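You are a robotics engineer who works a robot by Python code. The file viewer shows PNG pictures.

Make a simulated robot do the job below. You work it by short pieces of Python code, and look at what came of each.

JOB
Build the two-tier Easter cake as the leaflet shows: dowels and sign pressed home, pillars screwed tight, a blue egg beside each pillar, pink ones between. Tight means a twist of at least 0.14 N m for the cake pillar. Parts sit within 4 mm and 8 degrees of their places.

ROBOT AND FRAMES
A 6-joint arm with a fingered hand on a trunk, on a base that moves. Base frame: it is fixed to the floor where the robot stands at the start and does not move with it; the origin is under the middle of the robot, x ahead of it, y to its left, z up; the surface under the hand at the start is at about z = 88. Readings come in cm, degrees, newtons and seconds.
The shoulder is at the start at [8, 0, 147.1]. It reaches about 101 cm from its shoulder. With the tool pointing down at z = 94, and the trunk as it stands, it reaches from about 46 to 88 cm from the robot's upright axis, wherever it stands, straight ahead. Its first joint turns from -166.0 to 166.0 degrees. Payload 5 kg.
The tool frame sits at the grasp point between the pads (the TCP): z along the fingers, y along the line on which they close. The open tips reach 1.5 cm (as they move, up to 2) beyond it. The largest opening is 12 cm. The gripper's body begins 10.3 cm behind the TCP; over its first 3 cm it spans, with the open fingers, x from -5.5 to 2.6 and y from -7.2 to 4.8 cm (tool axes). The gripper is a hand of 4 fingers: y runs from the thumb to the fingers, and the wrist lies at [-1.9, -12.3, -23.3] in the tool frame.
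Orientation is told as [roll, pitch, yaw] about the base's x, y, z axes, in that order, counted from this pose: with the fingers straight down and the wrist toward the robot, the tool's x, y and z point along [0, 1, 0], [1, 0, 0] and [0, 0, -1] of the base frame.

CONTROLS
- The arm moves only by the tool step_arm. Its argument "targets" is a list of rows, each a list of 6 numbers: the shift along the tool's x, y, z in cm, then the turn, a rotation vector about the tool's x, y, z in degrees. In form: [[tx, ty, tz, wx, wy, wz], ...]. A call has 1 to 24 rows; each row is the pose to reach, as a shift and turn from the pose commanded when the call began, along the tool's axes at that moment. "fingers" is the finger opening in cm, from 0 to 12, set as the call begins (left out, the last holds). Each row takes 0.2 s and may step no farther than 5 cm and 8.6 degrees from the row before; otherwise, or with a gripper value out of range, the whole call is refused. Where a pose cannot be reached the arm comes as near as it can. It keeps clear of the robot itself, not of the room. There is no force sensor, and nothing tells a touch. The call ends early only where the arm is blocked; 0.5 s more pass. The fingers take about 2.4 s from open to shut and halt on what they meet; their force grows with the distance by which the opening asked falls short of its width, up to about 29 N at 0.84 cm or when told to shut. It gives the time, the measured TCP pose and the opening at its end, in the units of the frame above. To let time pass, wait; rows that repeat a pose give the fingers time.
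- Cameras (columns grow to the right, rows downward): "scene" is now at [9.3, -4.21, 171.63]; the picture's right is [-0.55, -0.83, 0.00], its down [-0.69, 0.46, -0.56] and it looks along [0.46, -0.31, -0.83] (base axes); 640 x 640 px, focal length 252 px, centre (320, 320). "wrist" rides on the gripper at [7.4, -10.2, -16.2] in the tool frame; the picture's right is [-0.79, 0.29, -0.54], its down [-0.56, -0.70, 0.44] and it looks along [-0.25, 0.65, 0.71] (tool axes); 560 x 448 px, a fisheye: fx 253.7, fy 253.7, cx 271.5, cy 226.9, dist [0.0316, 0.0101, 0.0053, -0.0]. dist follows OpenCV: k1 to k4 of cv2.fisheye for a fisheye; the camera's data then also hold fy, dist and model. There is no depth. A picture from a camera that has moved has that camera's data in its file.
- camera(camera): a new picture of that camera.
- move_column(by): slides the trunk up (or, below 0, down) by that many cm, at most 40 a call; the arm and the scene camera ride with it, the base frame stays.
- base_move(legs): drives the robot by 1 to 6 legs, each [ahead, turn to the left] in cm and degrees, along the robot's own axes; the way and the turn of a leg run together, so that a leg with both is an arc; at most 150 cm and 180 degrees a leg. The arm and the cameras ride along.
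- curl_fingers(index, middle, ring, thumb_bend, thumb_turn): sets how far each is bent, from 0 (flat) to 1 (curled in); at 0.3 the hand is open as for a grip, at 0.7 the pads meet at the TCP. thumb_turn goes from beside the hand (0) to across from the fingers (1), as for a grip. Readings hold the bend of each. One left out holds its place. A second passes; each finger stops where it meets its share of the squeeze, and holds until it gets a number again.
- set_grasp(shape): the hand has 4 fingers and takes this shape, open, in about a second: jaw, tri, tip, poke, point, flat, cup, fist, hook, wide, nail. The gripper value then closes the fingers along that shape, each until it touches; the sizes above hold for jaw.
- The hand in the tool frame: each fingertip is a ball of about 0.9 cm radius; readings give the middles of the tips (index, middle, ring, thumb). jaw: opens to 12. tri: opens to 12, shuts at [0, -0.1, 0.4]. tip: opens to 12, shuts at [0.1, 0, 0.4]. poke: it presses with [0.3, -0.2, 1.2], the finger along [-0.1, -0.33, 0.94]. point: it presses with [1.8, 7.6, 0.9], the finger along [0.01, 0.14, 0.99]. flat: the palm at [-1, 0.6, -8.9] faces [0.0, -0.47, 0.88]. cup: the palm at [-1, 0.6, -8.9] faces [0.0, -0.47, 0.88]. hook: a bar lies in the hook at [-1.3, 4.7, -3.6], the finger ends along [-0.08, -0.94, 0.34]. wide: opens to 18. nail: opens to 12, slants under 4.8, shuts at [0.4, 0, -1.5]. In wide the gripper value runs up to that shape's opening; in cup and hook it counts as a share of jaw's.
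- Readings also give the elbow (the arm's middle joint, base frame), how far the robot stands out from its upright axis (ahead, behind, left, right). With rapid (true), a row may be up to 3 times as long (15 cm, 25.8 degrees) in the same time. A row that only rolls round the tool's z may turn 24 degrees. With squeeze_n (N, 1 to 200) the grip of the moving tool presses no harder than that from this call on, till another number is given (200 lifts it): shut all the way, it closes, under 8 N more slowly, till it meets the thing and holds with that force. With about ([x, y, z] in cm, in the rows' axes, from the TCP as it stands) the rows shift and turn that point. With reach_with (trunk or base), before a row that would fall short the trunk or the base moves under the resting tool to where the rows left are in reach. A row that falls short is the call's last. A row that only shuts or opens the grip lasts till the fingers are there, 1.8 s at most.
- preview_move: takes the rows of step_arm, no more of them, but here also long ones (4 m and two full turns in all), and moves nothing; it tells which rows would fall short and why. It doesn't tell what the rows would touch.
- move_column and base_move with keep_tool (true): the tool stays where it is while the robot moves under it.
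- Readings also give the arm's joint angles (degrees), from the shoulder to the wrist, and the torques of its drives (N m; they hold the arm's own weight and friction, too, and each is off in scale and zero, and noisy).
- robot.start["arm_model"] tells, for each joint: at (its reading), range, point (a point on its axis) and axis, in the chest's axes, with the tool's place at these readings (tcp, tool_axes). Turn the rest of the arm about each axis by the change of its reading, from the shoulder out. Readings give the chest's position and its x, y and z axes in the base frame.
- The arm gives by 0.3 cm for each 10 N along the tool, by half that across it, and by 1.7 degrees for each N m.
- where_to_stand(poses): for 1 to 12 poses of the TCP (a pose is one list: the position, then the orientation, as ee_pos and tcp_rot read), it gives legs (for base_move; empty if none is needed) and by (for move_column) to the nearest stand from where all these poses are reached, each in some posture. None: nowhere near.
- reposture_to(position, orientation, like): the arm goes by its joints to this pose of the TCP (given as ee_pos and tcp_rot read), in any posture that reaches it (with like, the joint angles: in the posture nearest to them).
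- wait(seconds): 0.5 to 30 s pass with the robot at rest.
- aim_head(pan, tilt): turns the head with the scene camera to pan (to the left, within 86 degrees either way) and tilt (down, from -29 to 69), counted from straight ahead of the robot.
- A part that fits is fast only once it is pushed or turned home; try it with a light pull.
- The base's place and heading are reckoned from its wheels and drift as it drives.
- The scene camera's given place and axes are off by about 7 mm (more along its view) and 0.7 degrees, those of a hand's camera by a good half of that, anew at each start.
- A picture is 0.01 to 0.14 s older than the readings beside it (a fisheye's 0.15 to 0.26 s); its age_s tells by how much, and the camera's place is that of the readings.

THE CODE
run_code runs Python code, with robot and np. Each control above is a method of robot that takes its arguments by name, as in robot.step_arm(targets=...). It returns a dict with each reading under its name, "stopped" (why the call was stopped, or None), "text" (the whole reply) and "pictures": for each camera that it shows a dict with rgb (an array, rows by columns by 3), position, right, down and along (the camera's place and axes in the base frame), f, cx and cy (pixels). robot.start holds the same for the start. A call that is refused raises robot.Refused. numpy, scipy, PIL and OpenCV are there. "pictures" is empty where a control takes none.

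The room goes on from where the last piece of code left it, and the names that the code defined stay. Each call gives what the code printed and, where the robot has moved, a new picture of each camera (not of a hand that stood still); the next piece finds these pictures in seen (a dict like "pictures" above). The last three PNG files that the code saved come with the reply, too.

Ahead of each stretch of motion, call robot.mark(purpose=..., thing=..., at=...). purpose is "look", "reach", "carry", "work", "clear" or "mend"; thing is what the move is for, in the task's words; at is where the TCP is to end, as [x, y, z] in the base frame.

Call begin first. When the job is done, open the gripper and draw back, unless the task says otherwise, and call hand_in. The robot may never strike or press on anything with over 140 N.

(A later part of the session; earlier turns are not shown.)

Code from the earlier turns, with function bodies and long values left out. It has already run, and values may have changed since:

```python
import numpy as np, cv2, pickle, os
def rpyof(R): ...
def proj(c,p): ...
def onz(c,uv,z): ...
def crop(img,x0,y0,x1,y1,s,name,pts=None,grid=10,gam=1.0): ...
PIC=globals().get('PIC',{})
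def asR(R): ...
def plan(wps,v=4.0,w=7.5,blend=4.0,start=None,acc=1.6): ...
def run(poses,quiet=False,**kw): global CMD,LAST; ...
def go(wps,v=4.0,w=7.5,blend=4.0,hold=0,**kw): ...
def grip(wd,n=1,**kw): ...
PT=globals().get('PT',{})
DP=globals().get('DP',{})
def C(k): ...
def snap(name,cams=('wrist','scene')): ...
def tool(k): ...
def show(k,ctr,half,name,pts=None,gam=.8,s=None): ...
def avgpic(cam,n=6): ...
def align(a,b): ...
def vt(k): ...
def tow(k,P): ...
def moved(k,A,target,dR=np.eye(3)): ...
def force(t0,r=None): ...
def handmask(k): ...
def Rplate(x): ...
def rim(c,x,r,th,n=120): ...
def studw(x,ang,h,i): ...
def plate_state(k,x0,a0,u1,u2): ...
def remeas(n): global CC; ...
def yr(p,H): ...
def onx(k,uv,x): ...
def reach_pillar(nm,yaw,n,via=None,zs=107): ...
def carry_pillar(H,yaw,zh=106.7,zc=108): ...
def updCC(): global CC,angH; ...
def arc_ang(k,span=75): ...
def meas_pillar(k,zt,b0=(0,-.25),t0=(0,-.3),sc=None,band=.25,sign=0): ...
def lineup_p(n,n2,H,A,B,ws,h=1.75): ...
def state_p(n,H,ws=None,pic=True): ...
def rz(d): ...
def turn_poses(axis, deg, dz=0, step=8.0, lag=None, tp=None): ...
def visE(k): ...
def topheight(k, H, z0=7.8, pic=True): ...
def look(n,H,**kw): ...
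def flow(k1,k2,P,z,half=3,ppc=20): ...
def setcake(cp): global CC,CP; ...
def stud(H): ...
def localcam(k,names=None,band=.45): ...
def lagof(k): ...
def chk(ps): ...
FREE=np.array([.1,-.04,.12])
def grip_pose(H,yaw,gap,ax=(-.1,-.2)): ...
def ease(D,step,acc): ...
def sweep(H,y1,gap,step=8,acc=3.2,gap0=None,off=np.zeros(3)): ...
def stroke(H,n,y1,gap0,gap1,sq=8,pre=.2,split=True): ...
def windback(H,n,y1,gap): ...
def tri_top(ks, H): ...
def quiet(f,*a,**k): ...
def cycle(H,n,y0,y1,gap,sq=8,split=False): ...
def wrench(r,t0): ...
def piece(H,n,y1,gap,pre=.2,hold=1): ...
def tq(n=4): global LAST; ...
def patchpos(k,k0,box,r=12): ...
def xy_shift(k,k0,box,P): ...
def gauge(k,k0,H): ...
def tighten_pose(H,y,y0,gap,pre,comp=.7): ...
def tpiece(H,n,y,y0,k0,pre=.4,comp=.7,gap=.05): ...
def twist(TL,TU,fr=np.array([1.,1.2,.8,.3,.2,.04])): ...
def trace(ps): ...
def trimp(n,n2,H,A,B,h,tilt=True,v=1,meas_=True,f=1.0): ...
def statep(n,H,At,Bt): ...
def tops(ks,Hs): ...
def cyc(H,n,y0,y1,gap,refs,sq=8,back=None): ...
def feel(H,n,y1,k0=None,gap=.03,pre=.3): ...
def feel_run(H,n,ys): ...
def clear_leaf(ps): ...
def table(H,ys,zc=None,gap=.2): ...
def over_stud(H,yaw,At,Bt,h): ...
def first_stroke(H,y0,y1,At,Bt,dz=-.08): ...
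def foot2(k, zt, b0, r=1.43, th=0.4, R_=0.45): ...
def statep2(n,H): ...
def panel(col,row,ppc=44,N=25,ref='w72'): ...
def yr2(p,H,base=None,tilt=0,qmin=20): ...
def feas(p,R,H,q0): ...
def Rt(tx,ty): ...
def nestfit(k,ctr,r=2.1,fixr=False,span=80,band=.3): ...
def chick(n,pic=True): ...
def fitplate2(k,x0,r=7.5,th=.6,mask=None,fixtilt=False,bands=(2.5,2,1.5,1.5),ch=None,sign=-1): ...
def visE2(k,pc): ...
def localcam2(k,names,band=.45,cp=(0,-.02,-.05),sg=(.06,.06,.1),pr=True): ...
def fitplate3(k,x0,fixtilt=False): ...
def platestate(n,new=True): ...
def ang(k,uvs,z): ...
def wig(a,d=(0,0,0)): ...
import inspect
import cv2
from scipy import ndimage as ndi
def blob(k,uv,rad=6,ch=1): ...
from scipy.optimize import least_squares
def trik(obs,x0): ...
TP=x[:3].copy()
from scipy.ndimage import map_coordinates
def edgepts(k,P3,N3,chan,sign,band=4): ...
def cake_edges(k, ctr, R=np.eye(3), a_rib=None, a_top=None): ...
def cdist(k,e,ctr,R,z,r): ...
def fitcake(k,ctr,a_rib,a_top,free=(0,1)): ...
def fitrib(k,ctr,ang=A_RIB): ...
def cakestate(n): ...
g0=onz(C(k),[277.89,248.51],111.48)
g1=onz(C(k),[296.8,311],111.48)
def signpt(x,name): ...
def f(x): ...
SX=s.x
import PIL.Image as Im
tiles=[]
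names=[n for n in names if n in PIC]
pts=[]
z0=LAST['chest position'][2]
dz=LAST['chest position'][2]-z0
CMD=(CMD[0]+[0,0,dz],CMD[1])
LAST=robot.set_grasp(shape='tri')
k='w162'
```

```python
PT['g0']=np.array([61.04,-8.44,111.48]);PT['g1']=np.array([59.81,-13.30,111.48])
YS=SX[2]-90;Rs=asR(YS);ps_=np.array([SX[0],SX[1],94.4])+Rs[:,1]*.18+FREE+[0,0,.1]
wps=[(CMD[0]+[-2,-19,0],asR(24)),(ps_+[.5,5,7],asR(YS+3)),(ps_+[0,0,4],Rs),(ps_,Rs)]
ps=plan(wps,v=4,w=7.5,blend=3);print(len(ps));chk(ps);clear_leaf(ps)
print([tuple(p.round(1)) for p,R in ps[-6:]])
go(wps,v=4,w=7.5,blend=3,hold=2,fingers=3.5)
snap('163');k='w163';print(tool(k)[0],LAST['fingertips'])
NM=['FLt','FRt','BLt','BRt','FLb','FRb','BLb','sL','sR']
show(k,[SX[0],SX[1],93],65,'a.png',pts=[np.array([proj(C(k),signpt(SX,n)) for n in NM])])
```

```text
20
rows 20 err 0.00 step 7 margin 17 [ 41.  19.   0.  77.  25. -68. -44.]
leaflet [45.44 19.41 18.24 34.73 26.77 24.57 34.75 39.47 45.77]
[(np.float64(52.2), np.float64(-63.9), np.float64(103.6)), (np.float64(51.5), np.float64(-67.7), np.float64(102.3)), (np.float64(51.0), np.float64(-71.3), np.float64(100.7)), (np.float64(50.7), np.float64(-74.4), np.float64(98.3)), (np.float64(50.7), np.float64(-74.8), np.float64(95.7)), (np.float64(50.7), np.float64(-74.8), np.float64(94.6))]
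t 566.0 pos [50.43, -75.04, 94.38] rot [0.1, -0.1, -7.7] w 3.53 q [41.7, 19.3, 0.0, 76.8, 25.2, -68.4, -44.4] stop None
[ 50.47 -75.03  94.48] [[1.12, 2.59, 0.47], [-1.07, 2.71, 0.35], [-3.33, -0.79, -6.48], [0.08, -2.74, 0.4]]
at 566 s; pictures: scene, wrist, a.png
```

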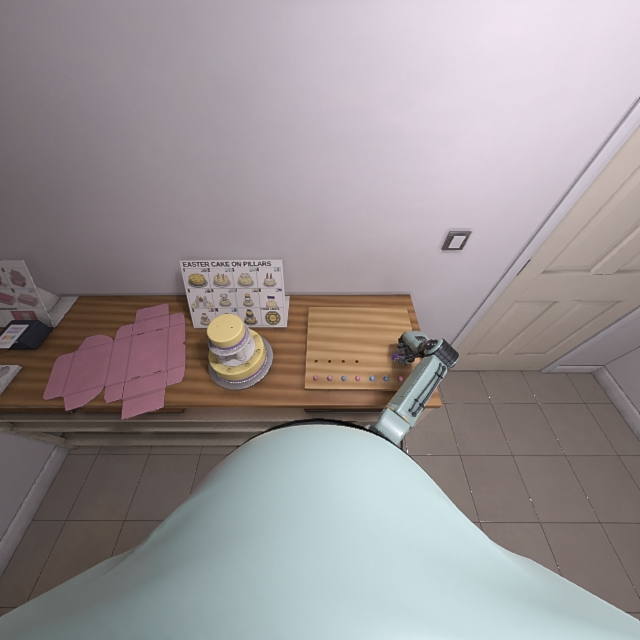

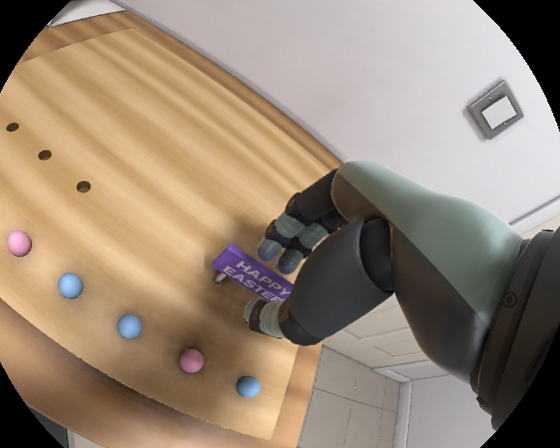

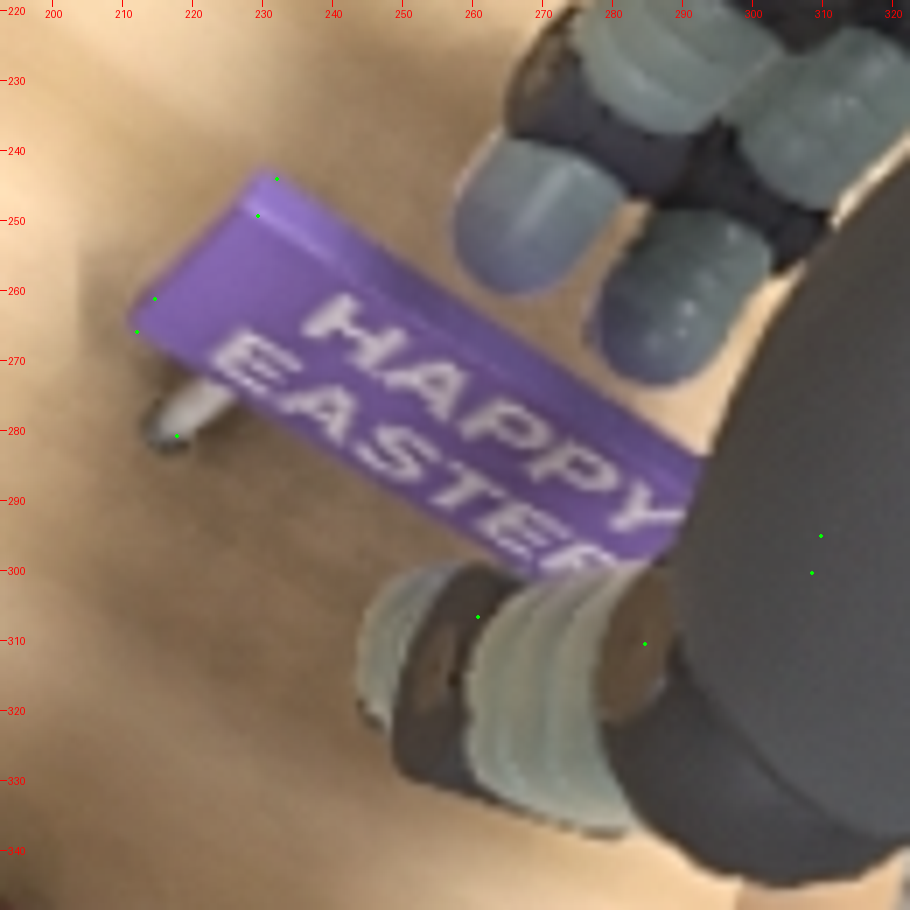

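```python
T0=tq()
grip(0,1,squeeze_n=25)
print(LAST['fingertips'],LAST['gripper_width'],force(T0))
snap('164');k='w164';print(tool(k)[0])
show(k,[SX[0],SX[1],93],65,'a.png',pts=[np.array([proj(C(k),signpt(SX,n)) for n in NM])])
```

```text
mean [-0.46 19.85 -1.88  9.54  0.95  0.62 -0.04] sd [0.38 0.32 0.37 0.31 0.05 0.05 0.05]
t 570.1 pos [50.56, -75.14, 94.58] rot [0.1, -0.2, -8.0] w 0.02 q [41.6, 19.3, 0.0, 76.7, 25.2, -68.3, -44.4] stop None
[[1.2, 0.67, 0.49], [-1.05, 0.75, 0.42], [-3.35, -0.74, -7.16], [-0.06, -1.14, 0.29]] 0.02 [ 1.03 -0.49  0.32]
[ 50.56 -75.08  94.59]
at 570 s; pictures: scene, wrist, a.png
```

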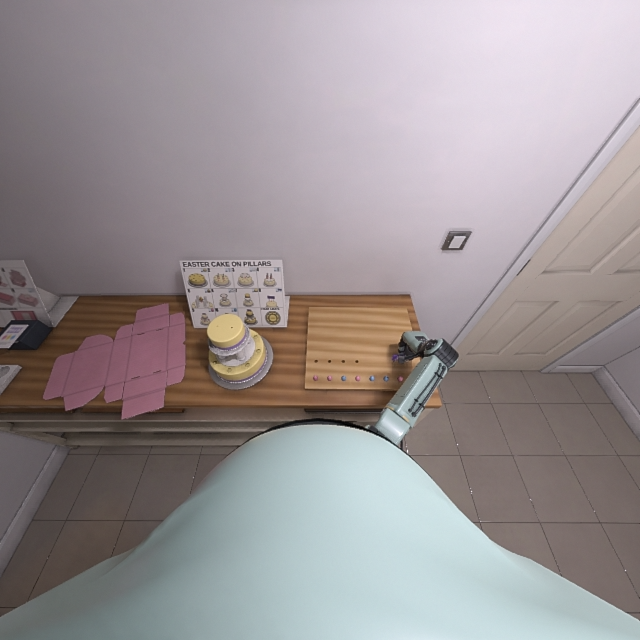

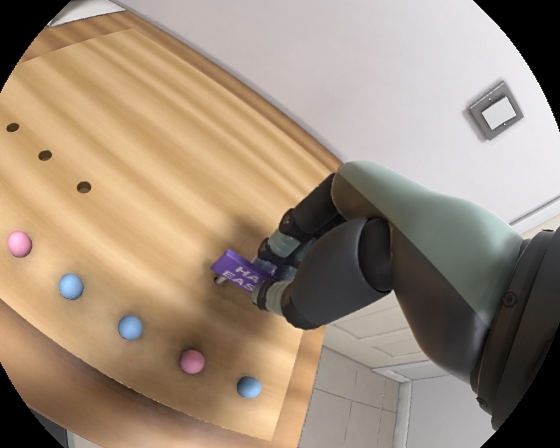

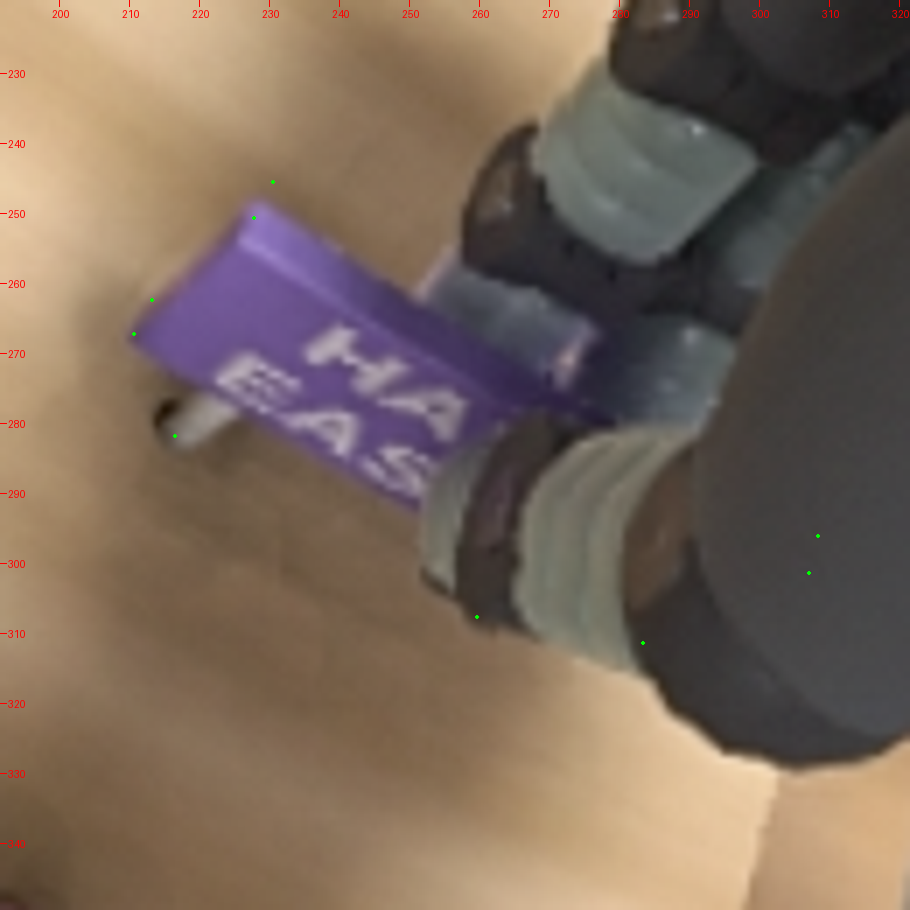

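```python
k='w164';GC=(PT['g0']+PT['g1'])/2;GH=np.degrees(np.arctan2(*(PT['g0']-PT['g1'])[[1,0]]));print(GC,GH)
A=tow(k,[.5,-.42,6.5]);print(A)
pf,Rf=moved(k,A,GC+[0,0,1.3],rz(GH-SX[2]));print(pf,rpyof(Rf))
p0=CMD[0].copy();R0=CMD[1].copy()
robot.mark(purpose="carry",thing="sign",at=list((pf-FREE-[0,0,3]).round(1)))
lift=plan([(p0+[0,0,.5],R0)],v=.5)+[(p0+[0,0,z],R0) for z in(1.3,2.3)]
rest=plan([(p0+[0,0,5.5],R0),(np.array([57,-32,pf[2]+1.2]),rz(-4)@R0),(pf+[0,-2,1.2],Rf),(pf,Rf)],v=3.8,w=7,blend=3,start=(p0+[0,0,2.3],R0))
ps=lift+rest+[(pf,Rf)];print(len(ps));chk(ps);clear_leaf(ps)
print([tuple(float(v) for v in p.round(1)) for p,R in ps])
```

```text
[ 60.42 -10.87 111.48] 75.79744123863635
[ 50.42 -74.59  88.08]
[ 60.62 -11.06 119.32] [  0.    0.  -14.2]
26
rows 26 err 0.00 step 6 margin 7 [ -38.   31.    0.  102.  -26. -104.   33.]
leaflet [45.42 21.43 21.82 39.03 28.04 29.74 42.19 41.4  51.95]
[(50.7, -74.8, 94.9), (50.7, -74.8, 95.1), (50.7, -74.8, 95.9), (50.7, -74.8, 96.9), (50.7, -74.8, 98.2), (50.8, -73.6, 100.7), (51.3, -70.2, 102.3), (51.8, -66.9, 103.9), (52.3, -63.5, 105.5), (52.8, -60.1, 107.1), (53.3, -56.7, 108.7), (53.8, -53.3, 110.3), (54.3, -50.0, 112.0), (54.8, -46.6, 113.6), (55.3, -43.2, 115.2), (55.8, -39.8, 116.8), (56.3, -36.4, 118.4), (56.9, -33.0, 119.9), (57.5, -29.3, 120.5), (58.2, -25.6, 120.5), (58.9, -21.9, 120.5), (59.6, -18.2, 120.5), (60.3, -14.5, 120.5), (60.6, -12.0, 119.9), (60.6, -11.1, 119.3), (60.6, -11.1, 119.3)]
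at 570 s; pictures: none, as the robot has not moved
```

```python
run(ps)
snap('165');k='w165';print(tool(k)[0],LAST['fingertips'],visE2(k,TP))
show(k,tow(k,[.5,-.4,4]),55,'a.png',gam=1,pts=[np.array([proj(C(k),PT[h]) for h in('g0','g1')])])
```

```text
t 576.1 pos [60.25, -10.96, 119.16] rot [0.0, 0.0, -13.8] w 0.02 q [-38.5, 30.4, 0.0, 102.9, -26.1, -103.8, 32.3] stop None
[ 59.96 -11.28 119.21] [[1.07, 0.76, 0.45], [-1.13, 0.85, 0.38], [-3.32, -0.54, -7.79], [-0.06, -1.14, 0.29]] ['E4', 'E5', 'E6']
at 576 s; pictures: scene, wrist, a.png
```

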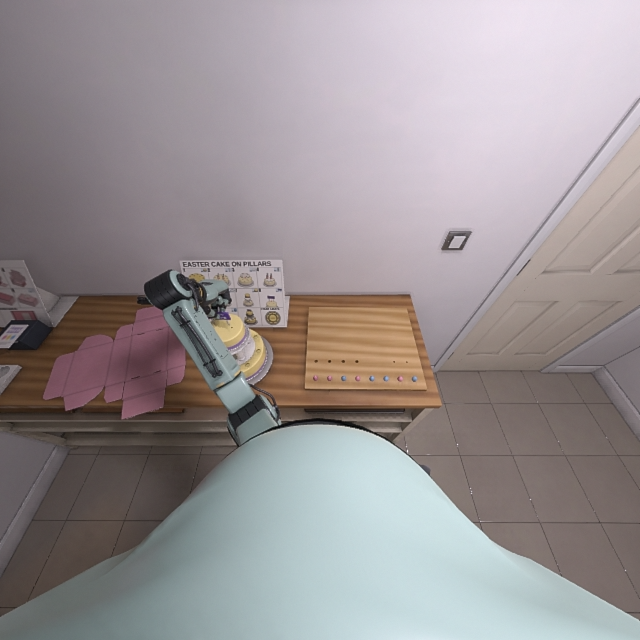

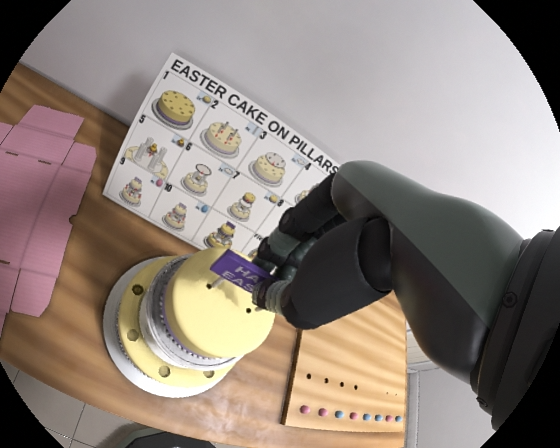

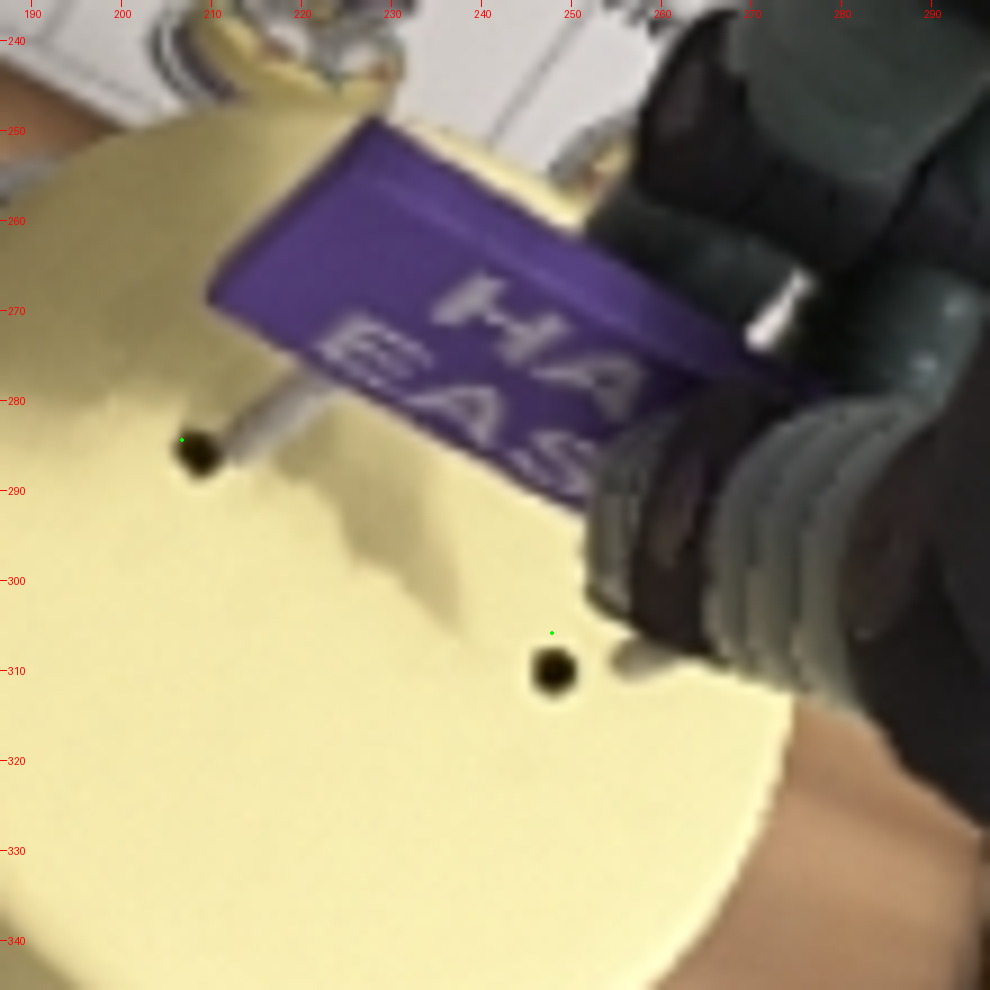

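```python
snap('166');k='w166';localcam2(k,['E4','E5','E6'],band=.6);print(tool(k)[0],rpyof(vt(k)[1]))
for h,uv in(('g0',[208.7,286]),('g1',[248,310])):
    b=blob(k,uv,rad=4);print(h,b,onz(C(k),b[0],111.48),PT[h])
show(k,tow(k,[.5,-.4,5.2]),36,'a.png',gam=1,pts=[np.array([proj(C(k),PT[h]) for h in('g0','g1')])])
```

```text
w166 hollows 3 cake [ 0.01 -0.   -1.1 ] dp [-0.02 -0.04  0.1  -0.07  0.07  0.66] rms 0.90
[ 60.04 -11.25 119.32] [-0.2   0.07 -8.95]
g0 (array([210.1 , 284.73]), np.float64(36.525252525252526)) [ 61.18  -8.8  111.48] [ 61.04  -8.44 111.48]
g1 (array([248.07, 310.17]), np.float64(23.934472934472936)) [ 59.47 -13.41 111.48] [ 59.81 -13.3  111.48]
at 576 s; pictures: a.png
```

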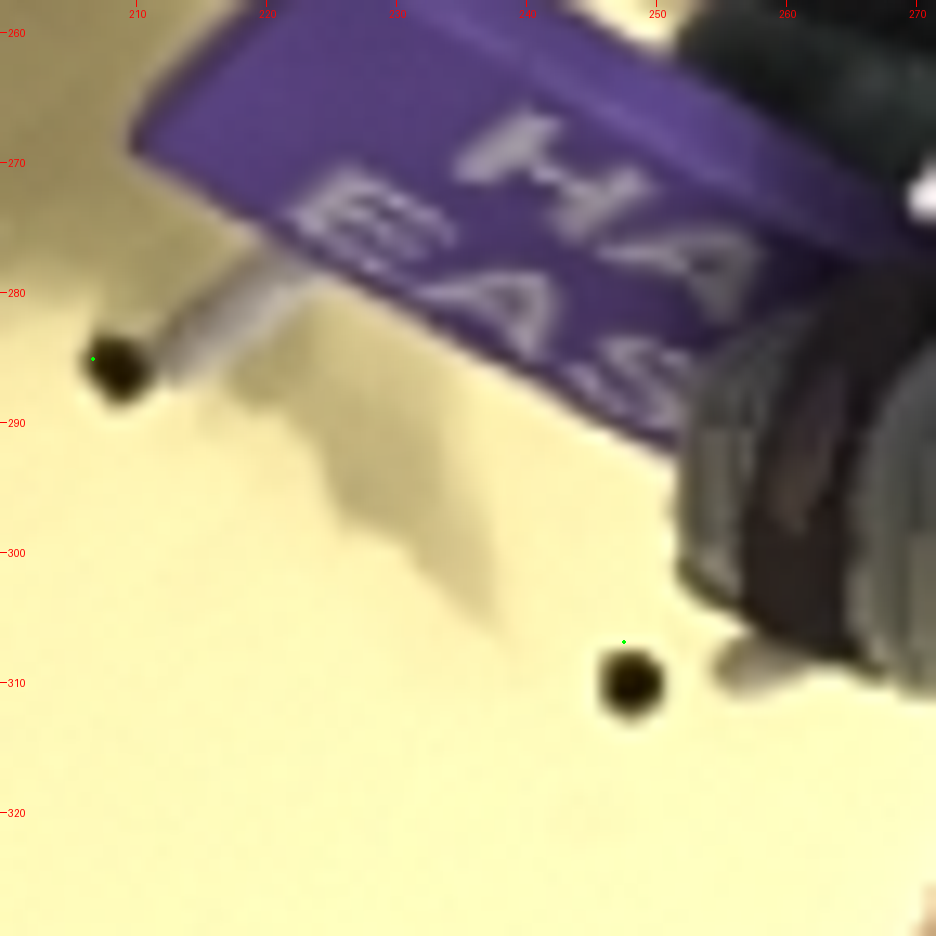

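```python
for k in('w162','w164','w165','w166'):
    c=PIC[k];print(k,'ee',c['ee'],c['rpy'],'q',c['q'],'tp',c['tp'],rpyof(c['tR']),'vt',vt(k)[0],rpyof(vt(k)[1]))
    r=c['raw'];print('   raw',{n:np.round(r[n],3) for n in('position','right','along')} if isinstance(r,dict) else r)
    print('   cal',{n:np.round(C(k)[n],3) for n in('position','right','along')})
import dis
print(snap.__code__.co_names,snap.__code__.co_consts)
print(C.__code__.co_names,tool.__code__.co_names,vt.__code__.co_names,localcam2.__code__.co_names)
```

```text
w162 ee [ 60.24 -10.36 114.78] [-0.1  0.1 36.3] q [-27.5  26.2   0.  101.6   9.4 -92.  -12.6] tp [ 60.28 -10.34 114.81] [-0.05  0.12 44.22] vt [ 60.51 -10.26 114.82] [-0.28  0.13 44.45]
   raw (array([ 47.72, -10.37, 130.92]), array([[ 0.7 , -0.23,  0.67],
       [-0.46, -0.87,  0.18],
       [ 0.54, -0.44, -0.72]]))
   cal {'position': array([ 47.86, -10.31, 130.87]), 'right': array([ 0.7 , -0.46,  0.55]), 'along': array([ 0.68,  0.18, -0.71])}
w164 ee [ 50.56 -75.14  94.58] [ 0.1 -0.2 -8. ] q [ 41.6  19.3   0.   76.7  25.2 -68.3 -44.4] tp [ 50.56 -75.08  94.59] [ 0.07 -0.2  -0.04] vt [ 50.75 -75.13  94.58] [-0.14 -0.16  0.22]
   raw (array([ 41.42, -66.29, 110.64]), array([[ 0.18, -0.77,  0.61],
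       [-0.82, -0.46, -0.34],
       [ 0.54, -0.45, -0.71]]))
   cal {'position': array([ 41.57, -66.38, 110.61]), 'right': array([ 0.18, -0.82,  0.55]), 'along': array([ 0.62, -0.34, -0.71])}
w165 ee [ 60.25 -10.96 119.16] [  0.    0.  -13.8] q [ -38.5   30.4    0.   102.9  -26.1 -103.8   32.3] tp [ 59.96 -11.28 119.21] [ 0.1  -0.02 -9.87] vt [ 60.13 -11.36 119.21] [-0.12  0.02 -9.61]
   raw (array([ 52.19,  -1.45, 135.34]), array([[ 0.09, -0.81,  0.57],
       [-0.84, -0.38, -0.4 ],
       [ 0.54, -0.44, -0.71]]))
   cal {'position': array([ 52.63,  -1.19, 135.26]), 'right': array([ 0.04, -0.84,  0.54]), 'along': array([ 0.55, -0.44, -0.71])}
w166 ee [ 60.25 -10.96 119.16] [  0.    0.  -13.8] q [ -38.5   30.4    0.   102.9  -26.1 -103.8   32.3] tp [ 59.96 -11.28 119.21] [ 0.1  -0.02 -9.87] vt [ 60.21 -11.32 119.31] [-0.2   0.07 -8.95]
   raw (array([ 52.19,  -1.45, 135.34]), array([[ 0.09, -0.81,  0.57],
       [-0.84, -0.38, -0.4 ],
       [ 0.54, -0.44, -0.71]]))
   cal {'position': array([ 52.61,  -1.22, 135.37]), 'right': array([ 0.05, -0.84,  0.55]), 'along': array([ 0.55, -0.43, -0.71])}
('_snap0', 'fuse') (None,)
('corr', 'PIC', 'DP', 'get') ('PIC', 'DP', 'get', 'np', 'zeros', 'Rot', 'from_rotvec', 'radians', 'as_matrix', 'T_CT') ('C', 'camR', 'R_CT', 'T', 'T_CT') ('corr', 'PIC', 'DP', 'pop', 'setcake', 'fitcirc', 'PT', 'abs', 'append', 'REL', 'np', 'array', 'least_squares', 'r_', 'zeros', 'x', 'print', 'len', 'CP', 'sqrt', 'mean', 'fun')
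at 576 s; pictures: none, as the robot has not moved
```

```python
import types,builtins
def gnames(code):
    s=set()
    for ins in dis.get_instructions(code):
        if ins.opname=='LOAD_GLOBAL': s.add(ins.argval)
    for c_ in code.co_consts:
        if isinstance(c_,types.CodeType): s|=gnames(c_)
    return s
used={}
for n_,f_ in list(globals().items()):
    if isinstance(f_,types.FunctionType) and f_.__globals__ is globals():
        for g_ in gnames(f_.__code__):
            if g_ in globals() and not isinstance(globals()[g_],(types.FunctionType,types.ModuleType,type)): used.setdefault(g_,[]).append(n_)
for g_ in sorted(used): print(g_,used[g_][:8])
print(R0)
```

```text
A_TOP ['fitrib']
At ['statep2']
Bt ['statep2']
CAKE ['setcake']
CAL ['corr', 'BA']
CC ['remeas', 'updCC', 'setcake', 'gauge', 'platestate']
CC0 ['localcam', 'setcake', 'localcam2']
CMD ['plan', 'run', 'grip', 'comp', 'carry_dowel', 'moved', 'feed', 'next_dowel']
CP ['localcam', 'stroke', 'tri_top', 'cycle', 'gauge', 'cyc', 'feel_run', 'localcam2']
DP ['C', 'BA', 'tool', 'localcam', 'localcam2']
DV ['grip_pose', 'over_stud']
EW ['state_p']
FREE ['grip_pose', 'over_stud']
GROUPS ['BA']
HANDP ['clear_leaf']
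HP ['fitplate2', 'panel', 'visE2', 'fitplate3']
HPT ['tops', 'visE', 'gauge', 'panel']
HVt ['chick']
IDX ['ik', 'check', 'force', 'yr', 'chk', 'wrench', 'twist', 'trace']
JA ['fk', 'ik', 'yawrange']
JP ['fk']
JR ['ik', 'check', 'yr', 'chk', 'yr2', 'feas']
JX ['fk']
LAST ['sync', 'meas', 'chest', 'check', '_snap0', 'carry_dowel', 'feed', 'take_dowel']
LG ['clear_leaf']
LOG ['piece', 'tpiece', 'feel']
LP ['tops', 'meas_pillar', 'topheight', 'grip_pose', 'tri_top', 'gauge', 'foot2', 'platestate']
NV ['chick']
OBS ['addobs', 'BA']
OFF ['stud', 'gauge', 'platestate']
P0 ['wig']
PC ['wig']
PIC ['C', 'BA', '_snap0', 'tool', 'tipsw', 'calib_cake', 'handmask', 'localcam']
PILL ['visE']
PT ['BA', 'auto', 'carry_dowel', 'calib_cake', 'meas_dowel', 'lineup', 'next_dowel', 'take_dowel']
PV ['platestate']
Pv2 ['remeas']
R0 ['Rof', 'rpyof']
R0c ['wig']
REL ['localcam', 'setcake', 'localcam2']
RP ['visE2', 'fitplate3', 'cakestate']
R_CT ['fuse', 'vt']
Rp ['over', 'press']
SN ['twist']
SO ['f']
T0 ['tipinfo', 'state_p', 'statep', 'statep2', 'platestate', 'cakestate']
TCP0 ['fk']
TGT ['cakestate']
THP ['fitplate3']
TIP ['over', 'press']
TIPOBS ['BA']
TP ['cakestate']
TR0 ['fk']
T_CT ['fuse', 'tool', 'vt']
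ZP ['stud', 'gauge', 'platestate']
cR ['yr']
cp ['yr']
el ['panel']
eu ['panel']
kk ['f']
org ['panel']
robot ['run', '_snap0', 'avgpic', 'carry_dowel', 'feed', 'next_dowel', 'press', 'reach_pillar']
zt ['state_p', 'topheight', 'grip_pose', 'gauge']
[[ 0.14  0.99  0.  ]
 [ 0.99 -0.14  0.  ]
 [ 0.    0.   -1.  ]]
at 576 s; pictures: none, as the robot has not moved
```

```python
R0=np.array([[0,1,0],[1,0,0],[0,0,-1.]]);print(CMD[0],rpyof(CMD[1]))
for n_ in('w165','w166','s165','s166'): PIC.pop(n_,None);DP.pop(n_,None)
snap('167');k='w167';localcam2(k,['E4','E5','E6']);print(tool(k)[0],rpyof(vt(k)[1]))
for h,uv in(('g0',[208.6,286]),('g1',[248,310])):
    print(h,onz(C(k),uv,111.48),PT[h])
def avgw(n,m=6):
    snap(n);k='w'+n;acc=PIC[k]['rgb'].astype(float)
    for i in range(m-1): acc+=robot.camera(camera='wrist')['pictures']['wrist']['rgb']
    PIC[k]['rgb']=(acc/m).round().astype(np.uint8);return k
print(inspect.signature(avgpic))
show(k,tow(k,[.5,-.4,5.2]),36,'a.png',gam=1,pts=[np.array([proj(C(k),PT[h]) for h in('g0','g1')])])
```

```text
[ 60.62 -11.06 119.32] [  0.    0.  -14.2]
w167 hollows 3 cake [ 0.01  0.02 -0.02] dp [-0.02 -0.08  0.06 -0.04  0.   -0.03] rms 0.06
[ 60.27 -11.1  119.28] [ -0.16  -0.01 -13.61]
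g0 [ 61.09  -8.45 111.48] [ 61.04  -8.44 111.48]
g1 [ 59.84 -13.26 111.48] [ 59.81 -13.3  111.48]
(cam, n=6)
at 576 s; pictures: a.png
```

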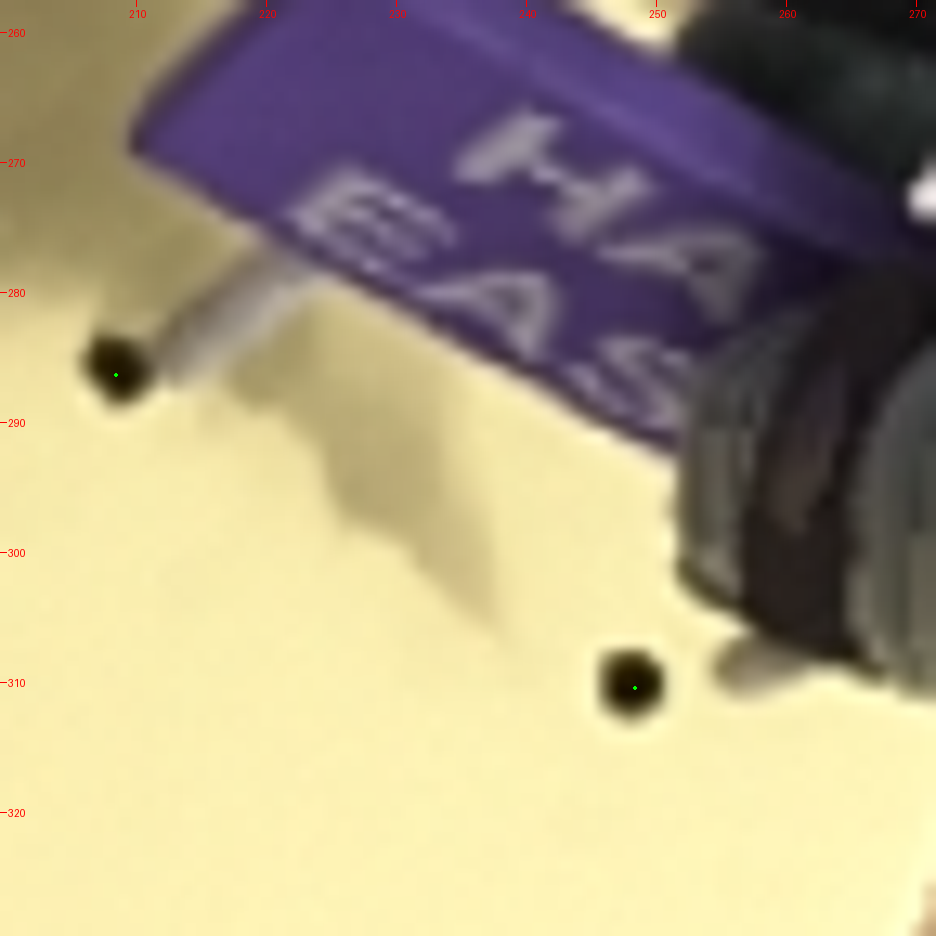

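```python
k=avgw('168');localcam2(k,['E4','E5','E6'])
from scipy.spatial.transform import Rotation as Rot
# sign frame: origin at bottom centre of the board; axes like vt (x to the left, y to the back, z down)
def sgn(x,P): return x[:3]+np.atleast_2d(np.array(P,float))@Rot.from_rotvec(np.radians(x[3:6])).as_matrix().T
def sproj(k,x,P): return np.array([proj(C(k),tow(k,p)) for p in sgn(x,P)])
def line_edge(k,a,b,n,chan,sign,band=2.5):
    I=ndi.gaussian_filter(chan(C(k)['rgb'].astype(float)),.4);a=np.array(a,float);b=np.array(b,float);t=(b-a)/np.linalg.norm(b-a);nn=np.array([-t[1],t[0]]);out=[]
    for f_ in np.linspace(0,1,n):
        p=a+(b-a)*f_;s_=np.arange(-band,band+.01,.1);v=map_coordinates(I,[p[1]+s_*nn[1],p[0]+s_*nn[0]],order=3);g_=np.gradient(v);g_=g_*sign if sign else abs(g_);j=g_.argmax()
        if 0<j<len(s_)-1: out.append(p+s_[j]*nn)
    return np.array(out)
lum=lambda im:im[...,0]*.4+im[...,1]*.6
Eb=line_edge(k,[211.5,270],[218,274.3],6,lum,0);Eb2=line_edge(k,[227,280],[249.5,291.5],14,lum,0)
El=line_edge(k,[211.5,265.3],[224.5,251.5],10,lum,0);Et=line_edge(k,[230,249.8],[248,260],10,lum,0)
Lup=line_edge(k,[212.5,281.8],[218.5,277.3],6,lum,0,1.3);Llo=line_edge(k,[215,286.2],[223,280.6],6,lum,0,1.3)
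show(k,tow(k,[.9,-.4,3.4]),36,'a.png',gam=1,pts=[Eb,Eb2,El,Et,Lup,Llo])
crop(C(k)['rgb'],202,272,228,294,38,'b.png',grid=2);crop(C(k)['rgb'],242,298,268,320,38,'c.png',grid=2)
```

```text
w168 hollows 3 cake [ 0.01  0.01 -0.02] dp [-0.02 -0.08  0.07 -0.04  0.   -0.03] rms 0.07
at 576 s; pictures: a.png, b.png, c.png
```

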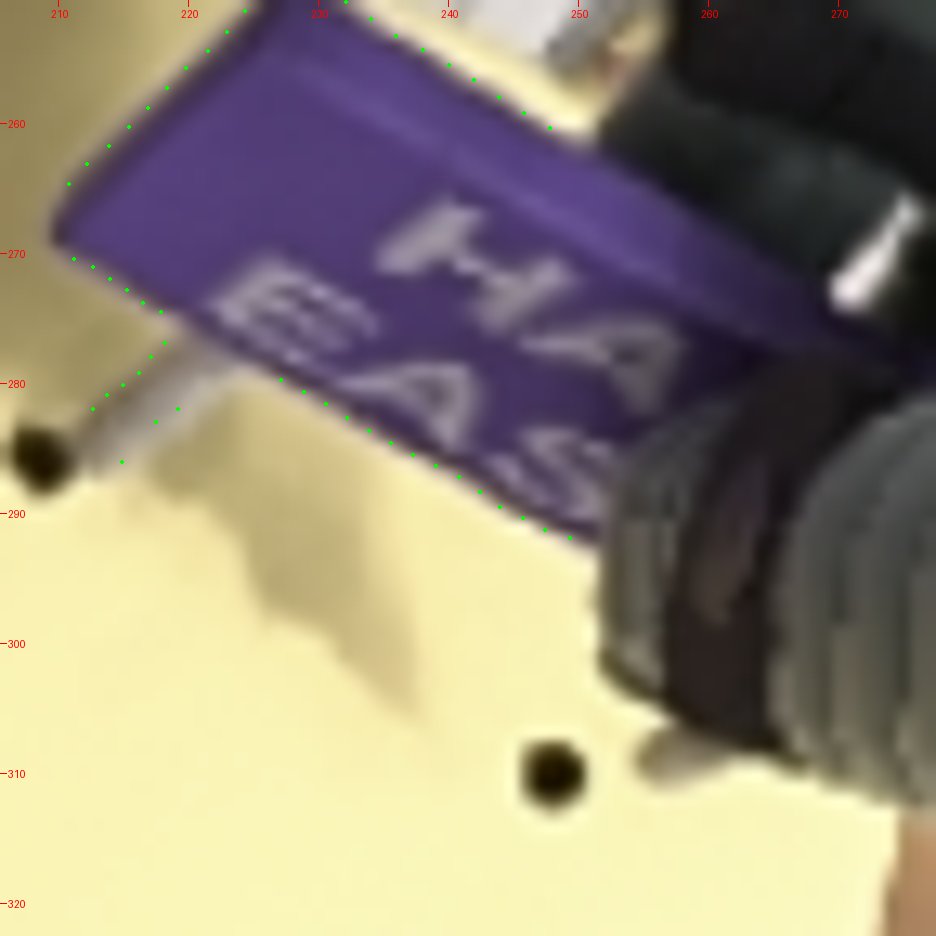

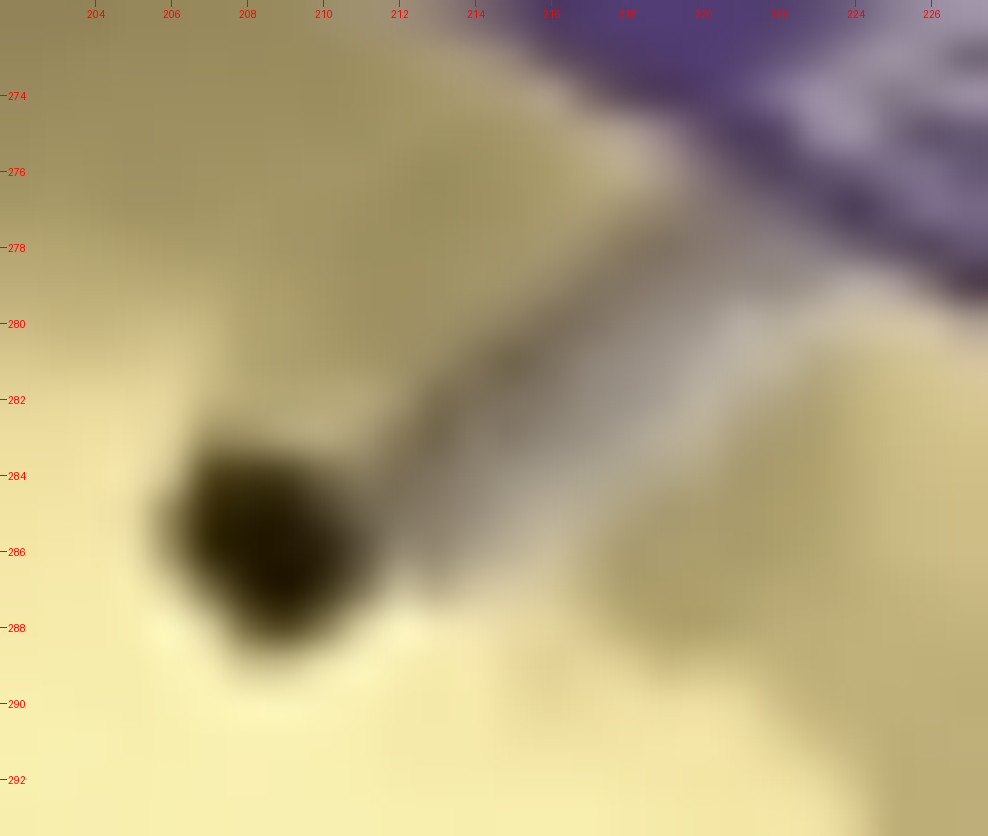

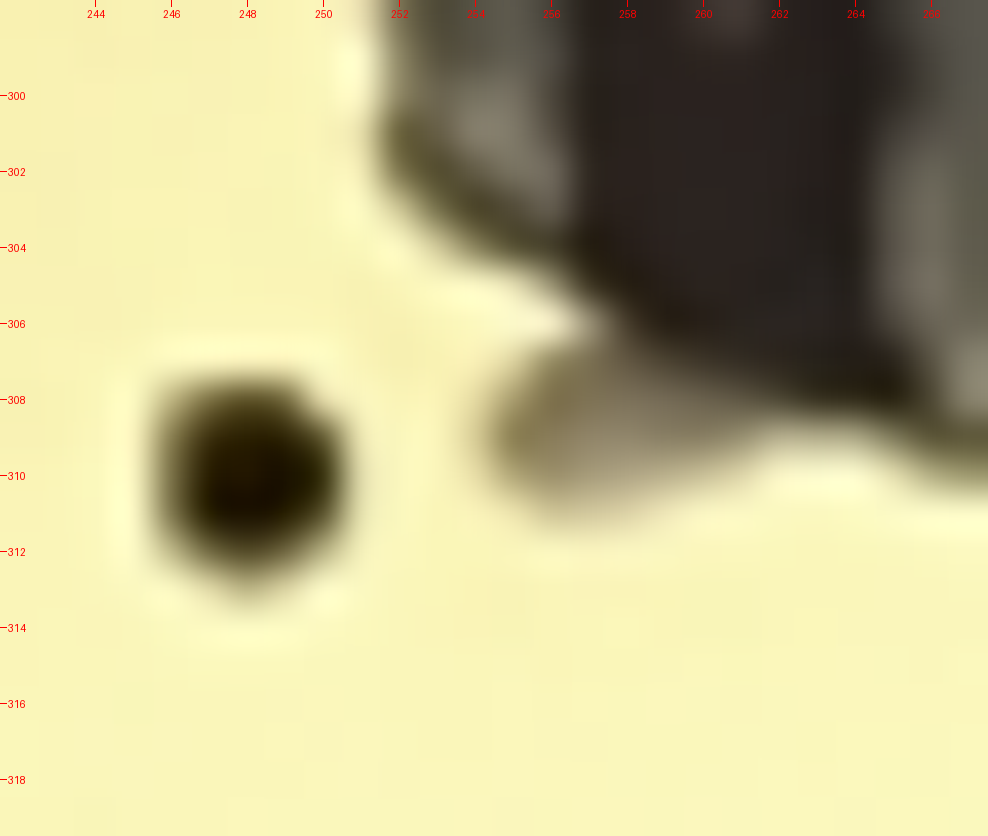

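```python
def pld(P,a,b):
    t=(b-a)/np.linalg.norm(b-a);d=P-a;return d[:,0]*t[1]-d[:,1]*t[0]
def curved(k,x,P,A_,B_):
    Q=sproj(k,x,np.linspace(A_,B_,9));out=[]
    for p in P:
        j=min(np.argmin(np.linalg.norm((Q[1:]+Q[:-1])/2-p,axis=1)),7);out.append(pld(p[None],Q[j],Q[j+1])[0])
    return np.array(out)
tipL=np.array([212.9,284.8]);tipR=np.array([256.5,308.9])
def fsign(x,k='w168'):
    Lg,W,H,T,sp=x[6:11];r=[]
    r+=list(curved(k,x,np.r_[Eb,Eb2],[W/2,-T/2,0],[-W/2,-T/2,0])/.5)
    r+=list(curved(k,x,El,[W/2,T/2,0],[W/2,T/2,-H])/.5)
    r+=list(curved(k,x,Et,[W/2,T/2,-H],[-W/2,T/2,-H])/.5)
    r+=list((sproj(k,x,[W/2,-T/2,0])[0]-[209.3,269.0])/.4)
    r+=list((sproj(k,x,[sp,0,Lg])[0]-tipL)/.25)+list((sproj(k,x,[-sp,0,Lg])[0]-tipR)/.2)
    r+=list(curved(k,x,np.array([[219.6,279.6]]),[sp,0,0],[sp,0,Lg])/.3)
    r+=[(W-7.9)/.08,(H-3.3)/.06,(T-.51)/.02,(sp-2.49)/.015,(x[2]-2.96)/.08,x[4]/.5,x[3]/3]
    mid=sgn(x,[0,0,-2.6])[0];r+=[(mid[1]+.37)/.08]
    return np.array(r)
s=least_squares(fsign,[.5,-.4,2.96,0,0,0,3.2,7.9,3.3,.51,2.49]);XS=s.x;cov=np.linalg.inv(s.jac.T@s.jac)
print(XS,'\n',np.sqrt(np.diag(cov)),np.sqrt((s.fun**2).mean()),s.fun[-14:].round(1))
TLv,TRv=sgn(XS,[[XS[10],0,XS[6]],[-XS[10],0,XS[6]]]);print(TLv,TRv)
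hl=onz(C(k),[208.6,285.9],111.48);hr=onz(C(k),[248.0,310.1],111.48)
print('L',tow(k,TLv)-hl,'R',tow(k,TRv)-hr,hl,hr)
```

```text
[ 0.42 -0.41  2.9   2.44 -0.18 -1.64  2.75  7.92  3.31  0.51  2.49] 
 [0.03 0.03 0.07 0.7  0.37 0.33 0.09 0.06 0.05 0.02 0.01] 0.3151845887832051 [ 0.   0.2  0.2 -0.1 -0.3  0.1  0.2  0.2  0.   0.3 -0.8 -0.4  0.8  0.8]
[ 2.91 -0.6   5.66] [-2.08 -0.46  5.64]
L [-0.55  0.23  2.14] R [-0.32  0.16  2.17] [ 61.1   -8.45 111.48] [ 59.83 -13.26 111.48]
at 576 s; pictures: none, as the robot has not moved
```

```python
def sign_move(k,hl,hr,h,tilt=1.0,yaw=1.0):
    L_,R_=tow(k,TLv),tow(k,TRv);Aa=(L_+R_)/2
    ax=tow(k,sgn(XS,[0,0,0])[0])-tow(k,sgn(XS,[0,0,1])[0]);dR=Rot.from_matrix(align(ax,np.array([0,0,1.]))).as_rotvec()*tilt;dR=Rot.from_rotvec(dR).as_matrix()
    u=dR@(L_-R_);dy=(np.degrees(np.arctan2(*(hl-hr)[[1,0]]))-np.degrees(np.arctan2(u[1],u[0])))*yaw
    print('L',L_-hl,'R',R_-hr,'axis tilt',np.degrees(ax[:2]),'dyaw %.2f'%dy)
    return moved(k,Aa,(hl+hr)/2+[0,0,h],rz(dy)@dR)
pn,Rn=sign_move(k,hl,hr,.45,tilt=.9);print(pn-CMD[0],rpyof(Rn))
robot.mark(purpose="carry",thing="sign",at=list((pn-FREE-[0,0,1.3]).round(1)))
go([(np.r_[pn[:2],pn[2]+.7],Rn),(pn,Rn)],v=.5,w=2,blend=.4,hold=2)
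k=avgw('169');localcam2(k,['E4','E5','E6'])
show(k,tow(k,[.5,-.4,5.2]),32,'a.png',gam=1,pts=[np.array([proj(C(k),p) for p in(hl,hr)]),np.array([tipL,tipR])])
print(tow(k,TLv)-hl,tow(k,TRv)-hr)
```

```text
L [-0.55  0.23  2.14] R [-0.32  0.16  2.17] axis tilt [ 2.45 -0.2 ] dyaw -2.76
[ 0.2  -0.18 -1.7 ] [  0.36  -2.18 -16.97]
t 577.4 pos [60.54, -11.27, 117.39] rot [0.4, -2.1, -17.0] w 0.02 q [-39.2, 28.3, 0.0, 102.1, -28.8, -100.7, 36.3] stop None
w169 hollows 3 cake [ 0.01  0.   -0.05] dp [-0.01 -0.05  0.05 -0.03 -0.   -0.01] rms 0.07
[ 0.07 -0.12  0.35] [ 0.02 -0.12  0.36]
at 577 s; pictures: scene, wrist, a.png
```

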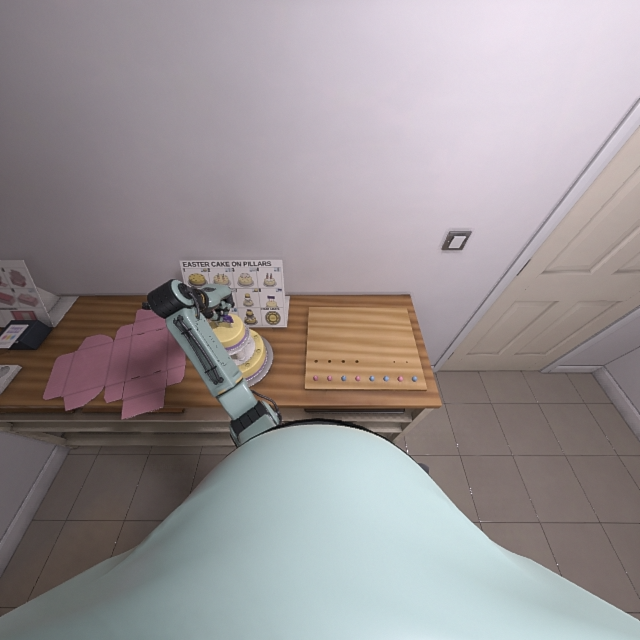

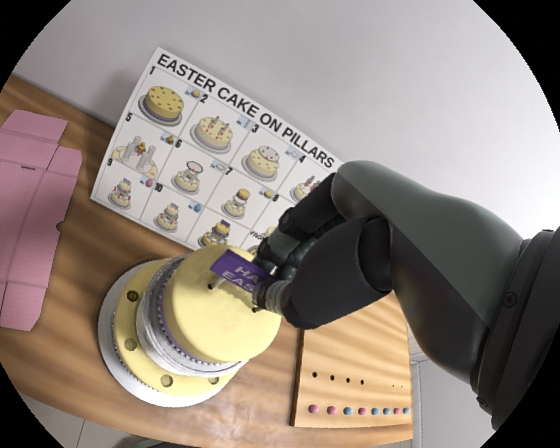

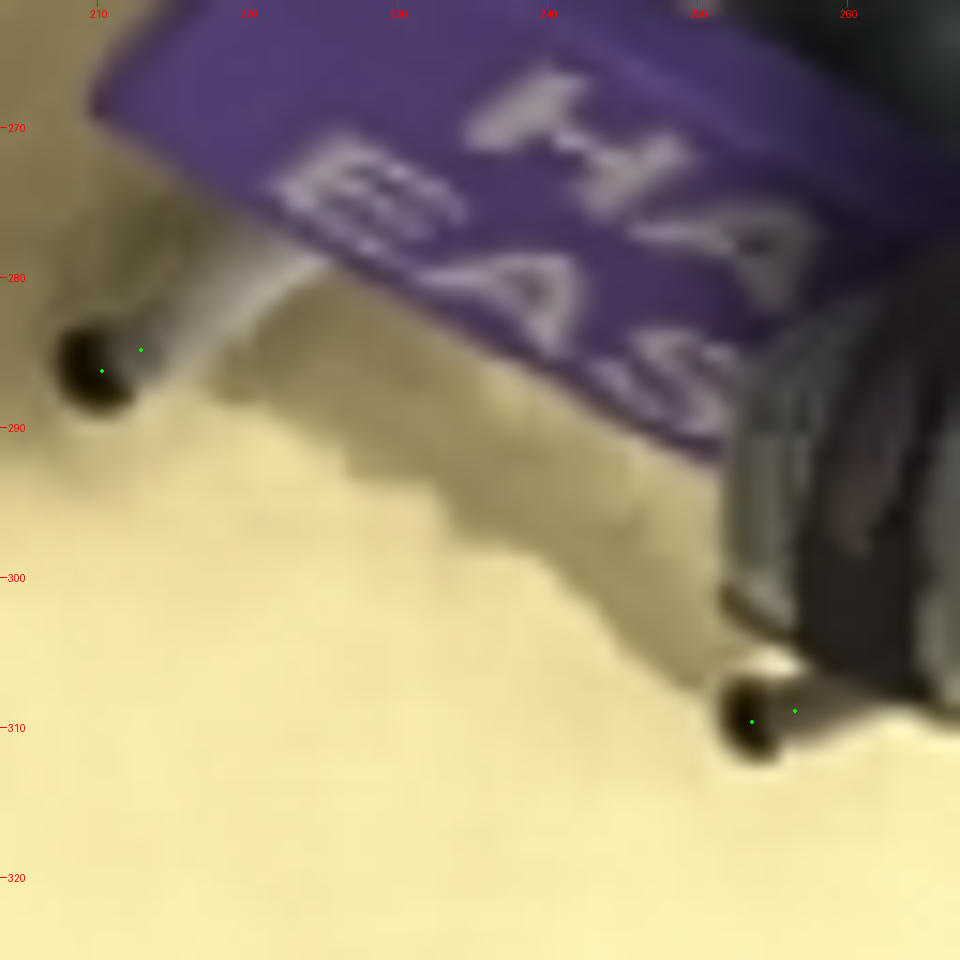

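```python
T0=tq()
def signstate(n):
    k=avgw(n,4);localcam2(k,['E4','E5','E6'])
    print('L',tow(k,TLv)-hl,'R',tow(k,TRv)-hr,'F',force(T0),LAST['fingertips'])
    show(k,tow(k,[.5,-.4,4.6]),32,'a.png',gam=1,pts=[np.array([proj(C(k),p) for p in(hl,hr)]),np.array([tipL,tipR,[209.3,269]])]);return k
go([(CMD[0]+[-.05,.15,-.25],CMD[1])],v=.15,hold=2)
k=signstate('170')
```

```text
mean [-0.18 21.55 -1.73  8.66 -0.67  0.88 -0.03] sd [0.3  0.52 0.62 0.23 0.05 0.05 0.02]
t 580.3 pos [60.6, -11.15, 117.23] rot [0.3, -2.1, -17.0] w 0.06 q [-39.3, 28.2, 0.0, 101.8, -28.8, -100.4, 36.5] stop None
w170 hollows 3 cake [ 0.   -0.01 -0.06] dp [-0.   -0.03 -0.   -0.01 -0.    0.01] rms 0.08
L [0.11 0.   0.14] R [0.08 0.   0.14] F [ 0.42  0.52 -0.12] [[0.95, 0.71, 0.54], [-1.13, 0.85, 0.38], [-3.32, -0.54, -7.79], [-0.06, -1.14, 0.29]]
at 580 s; pictures: scene, wrist, a.png
```

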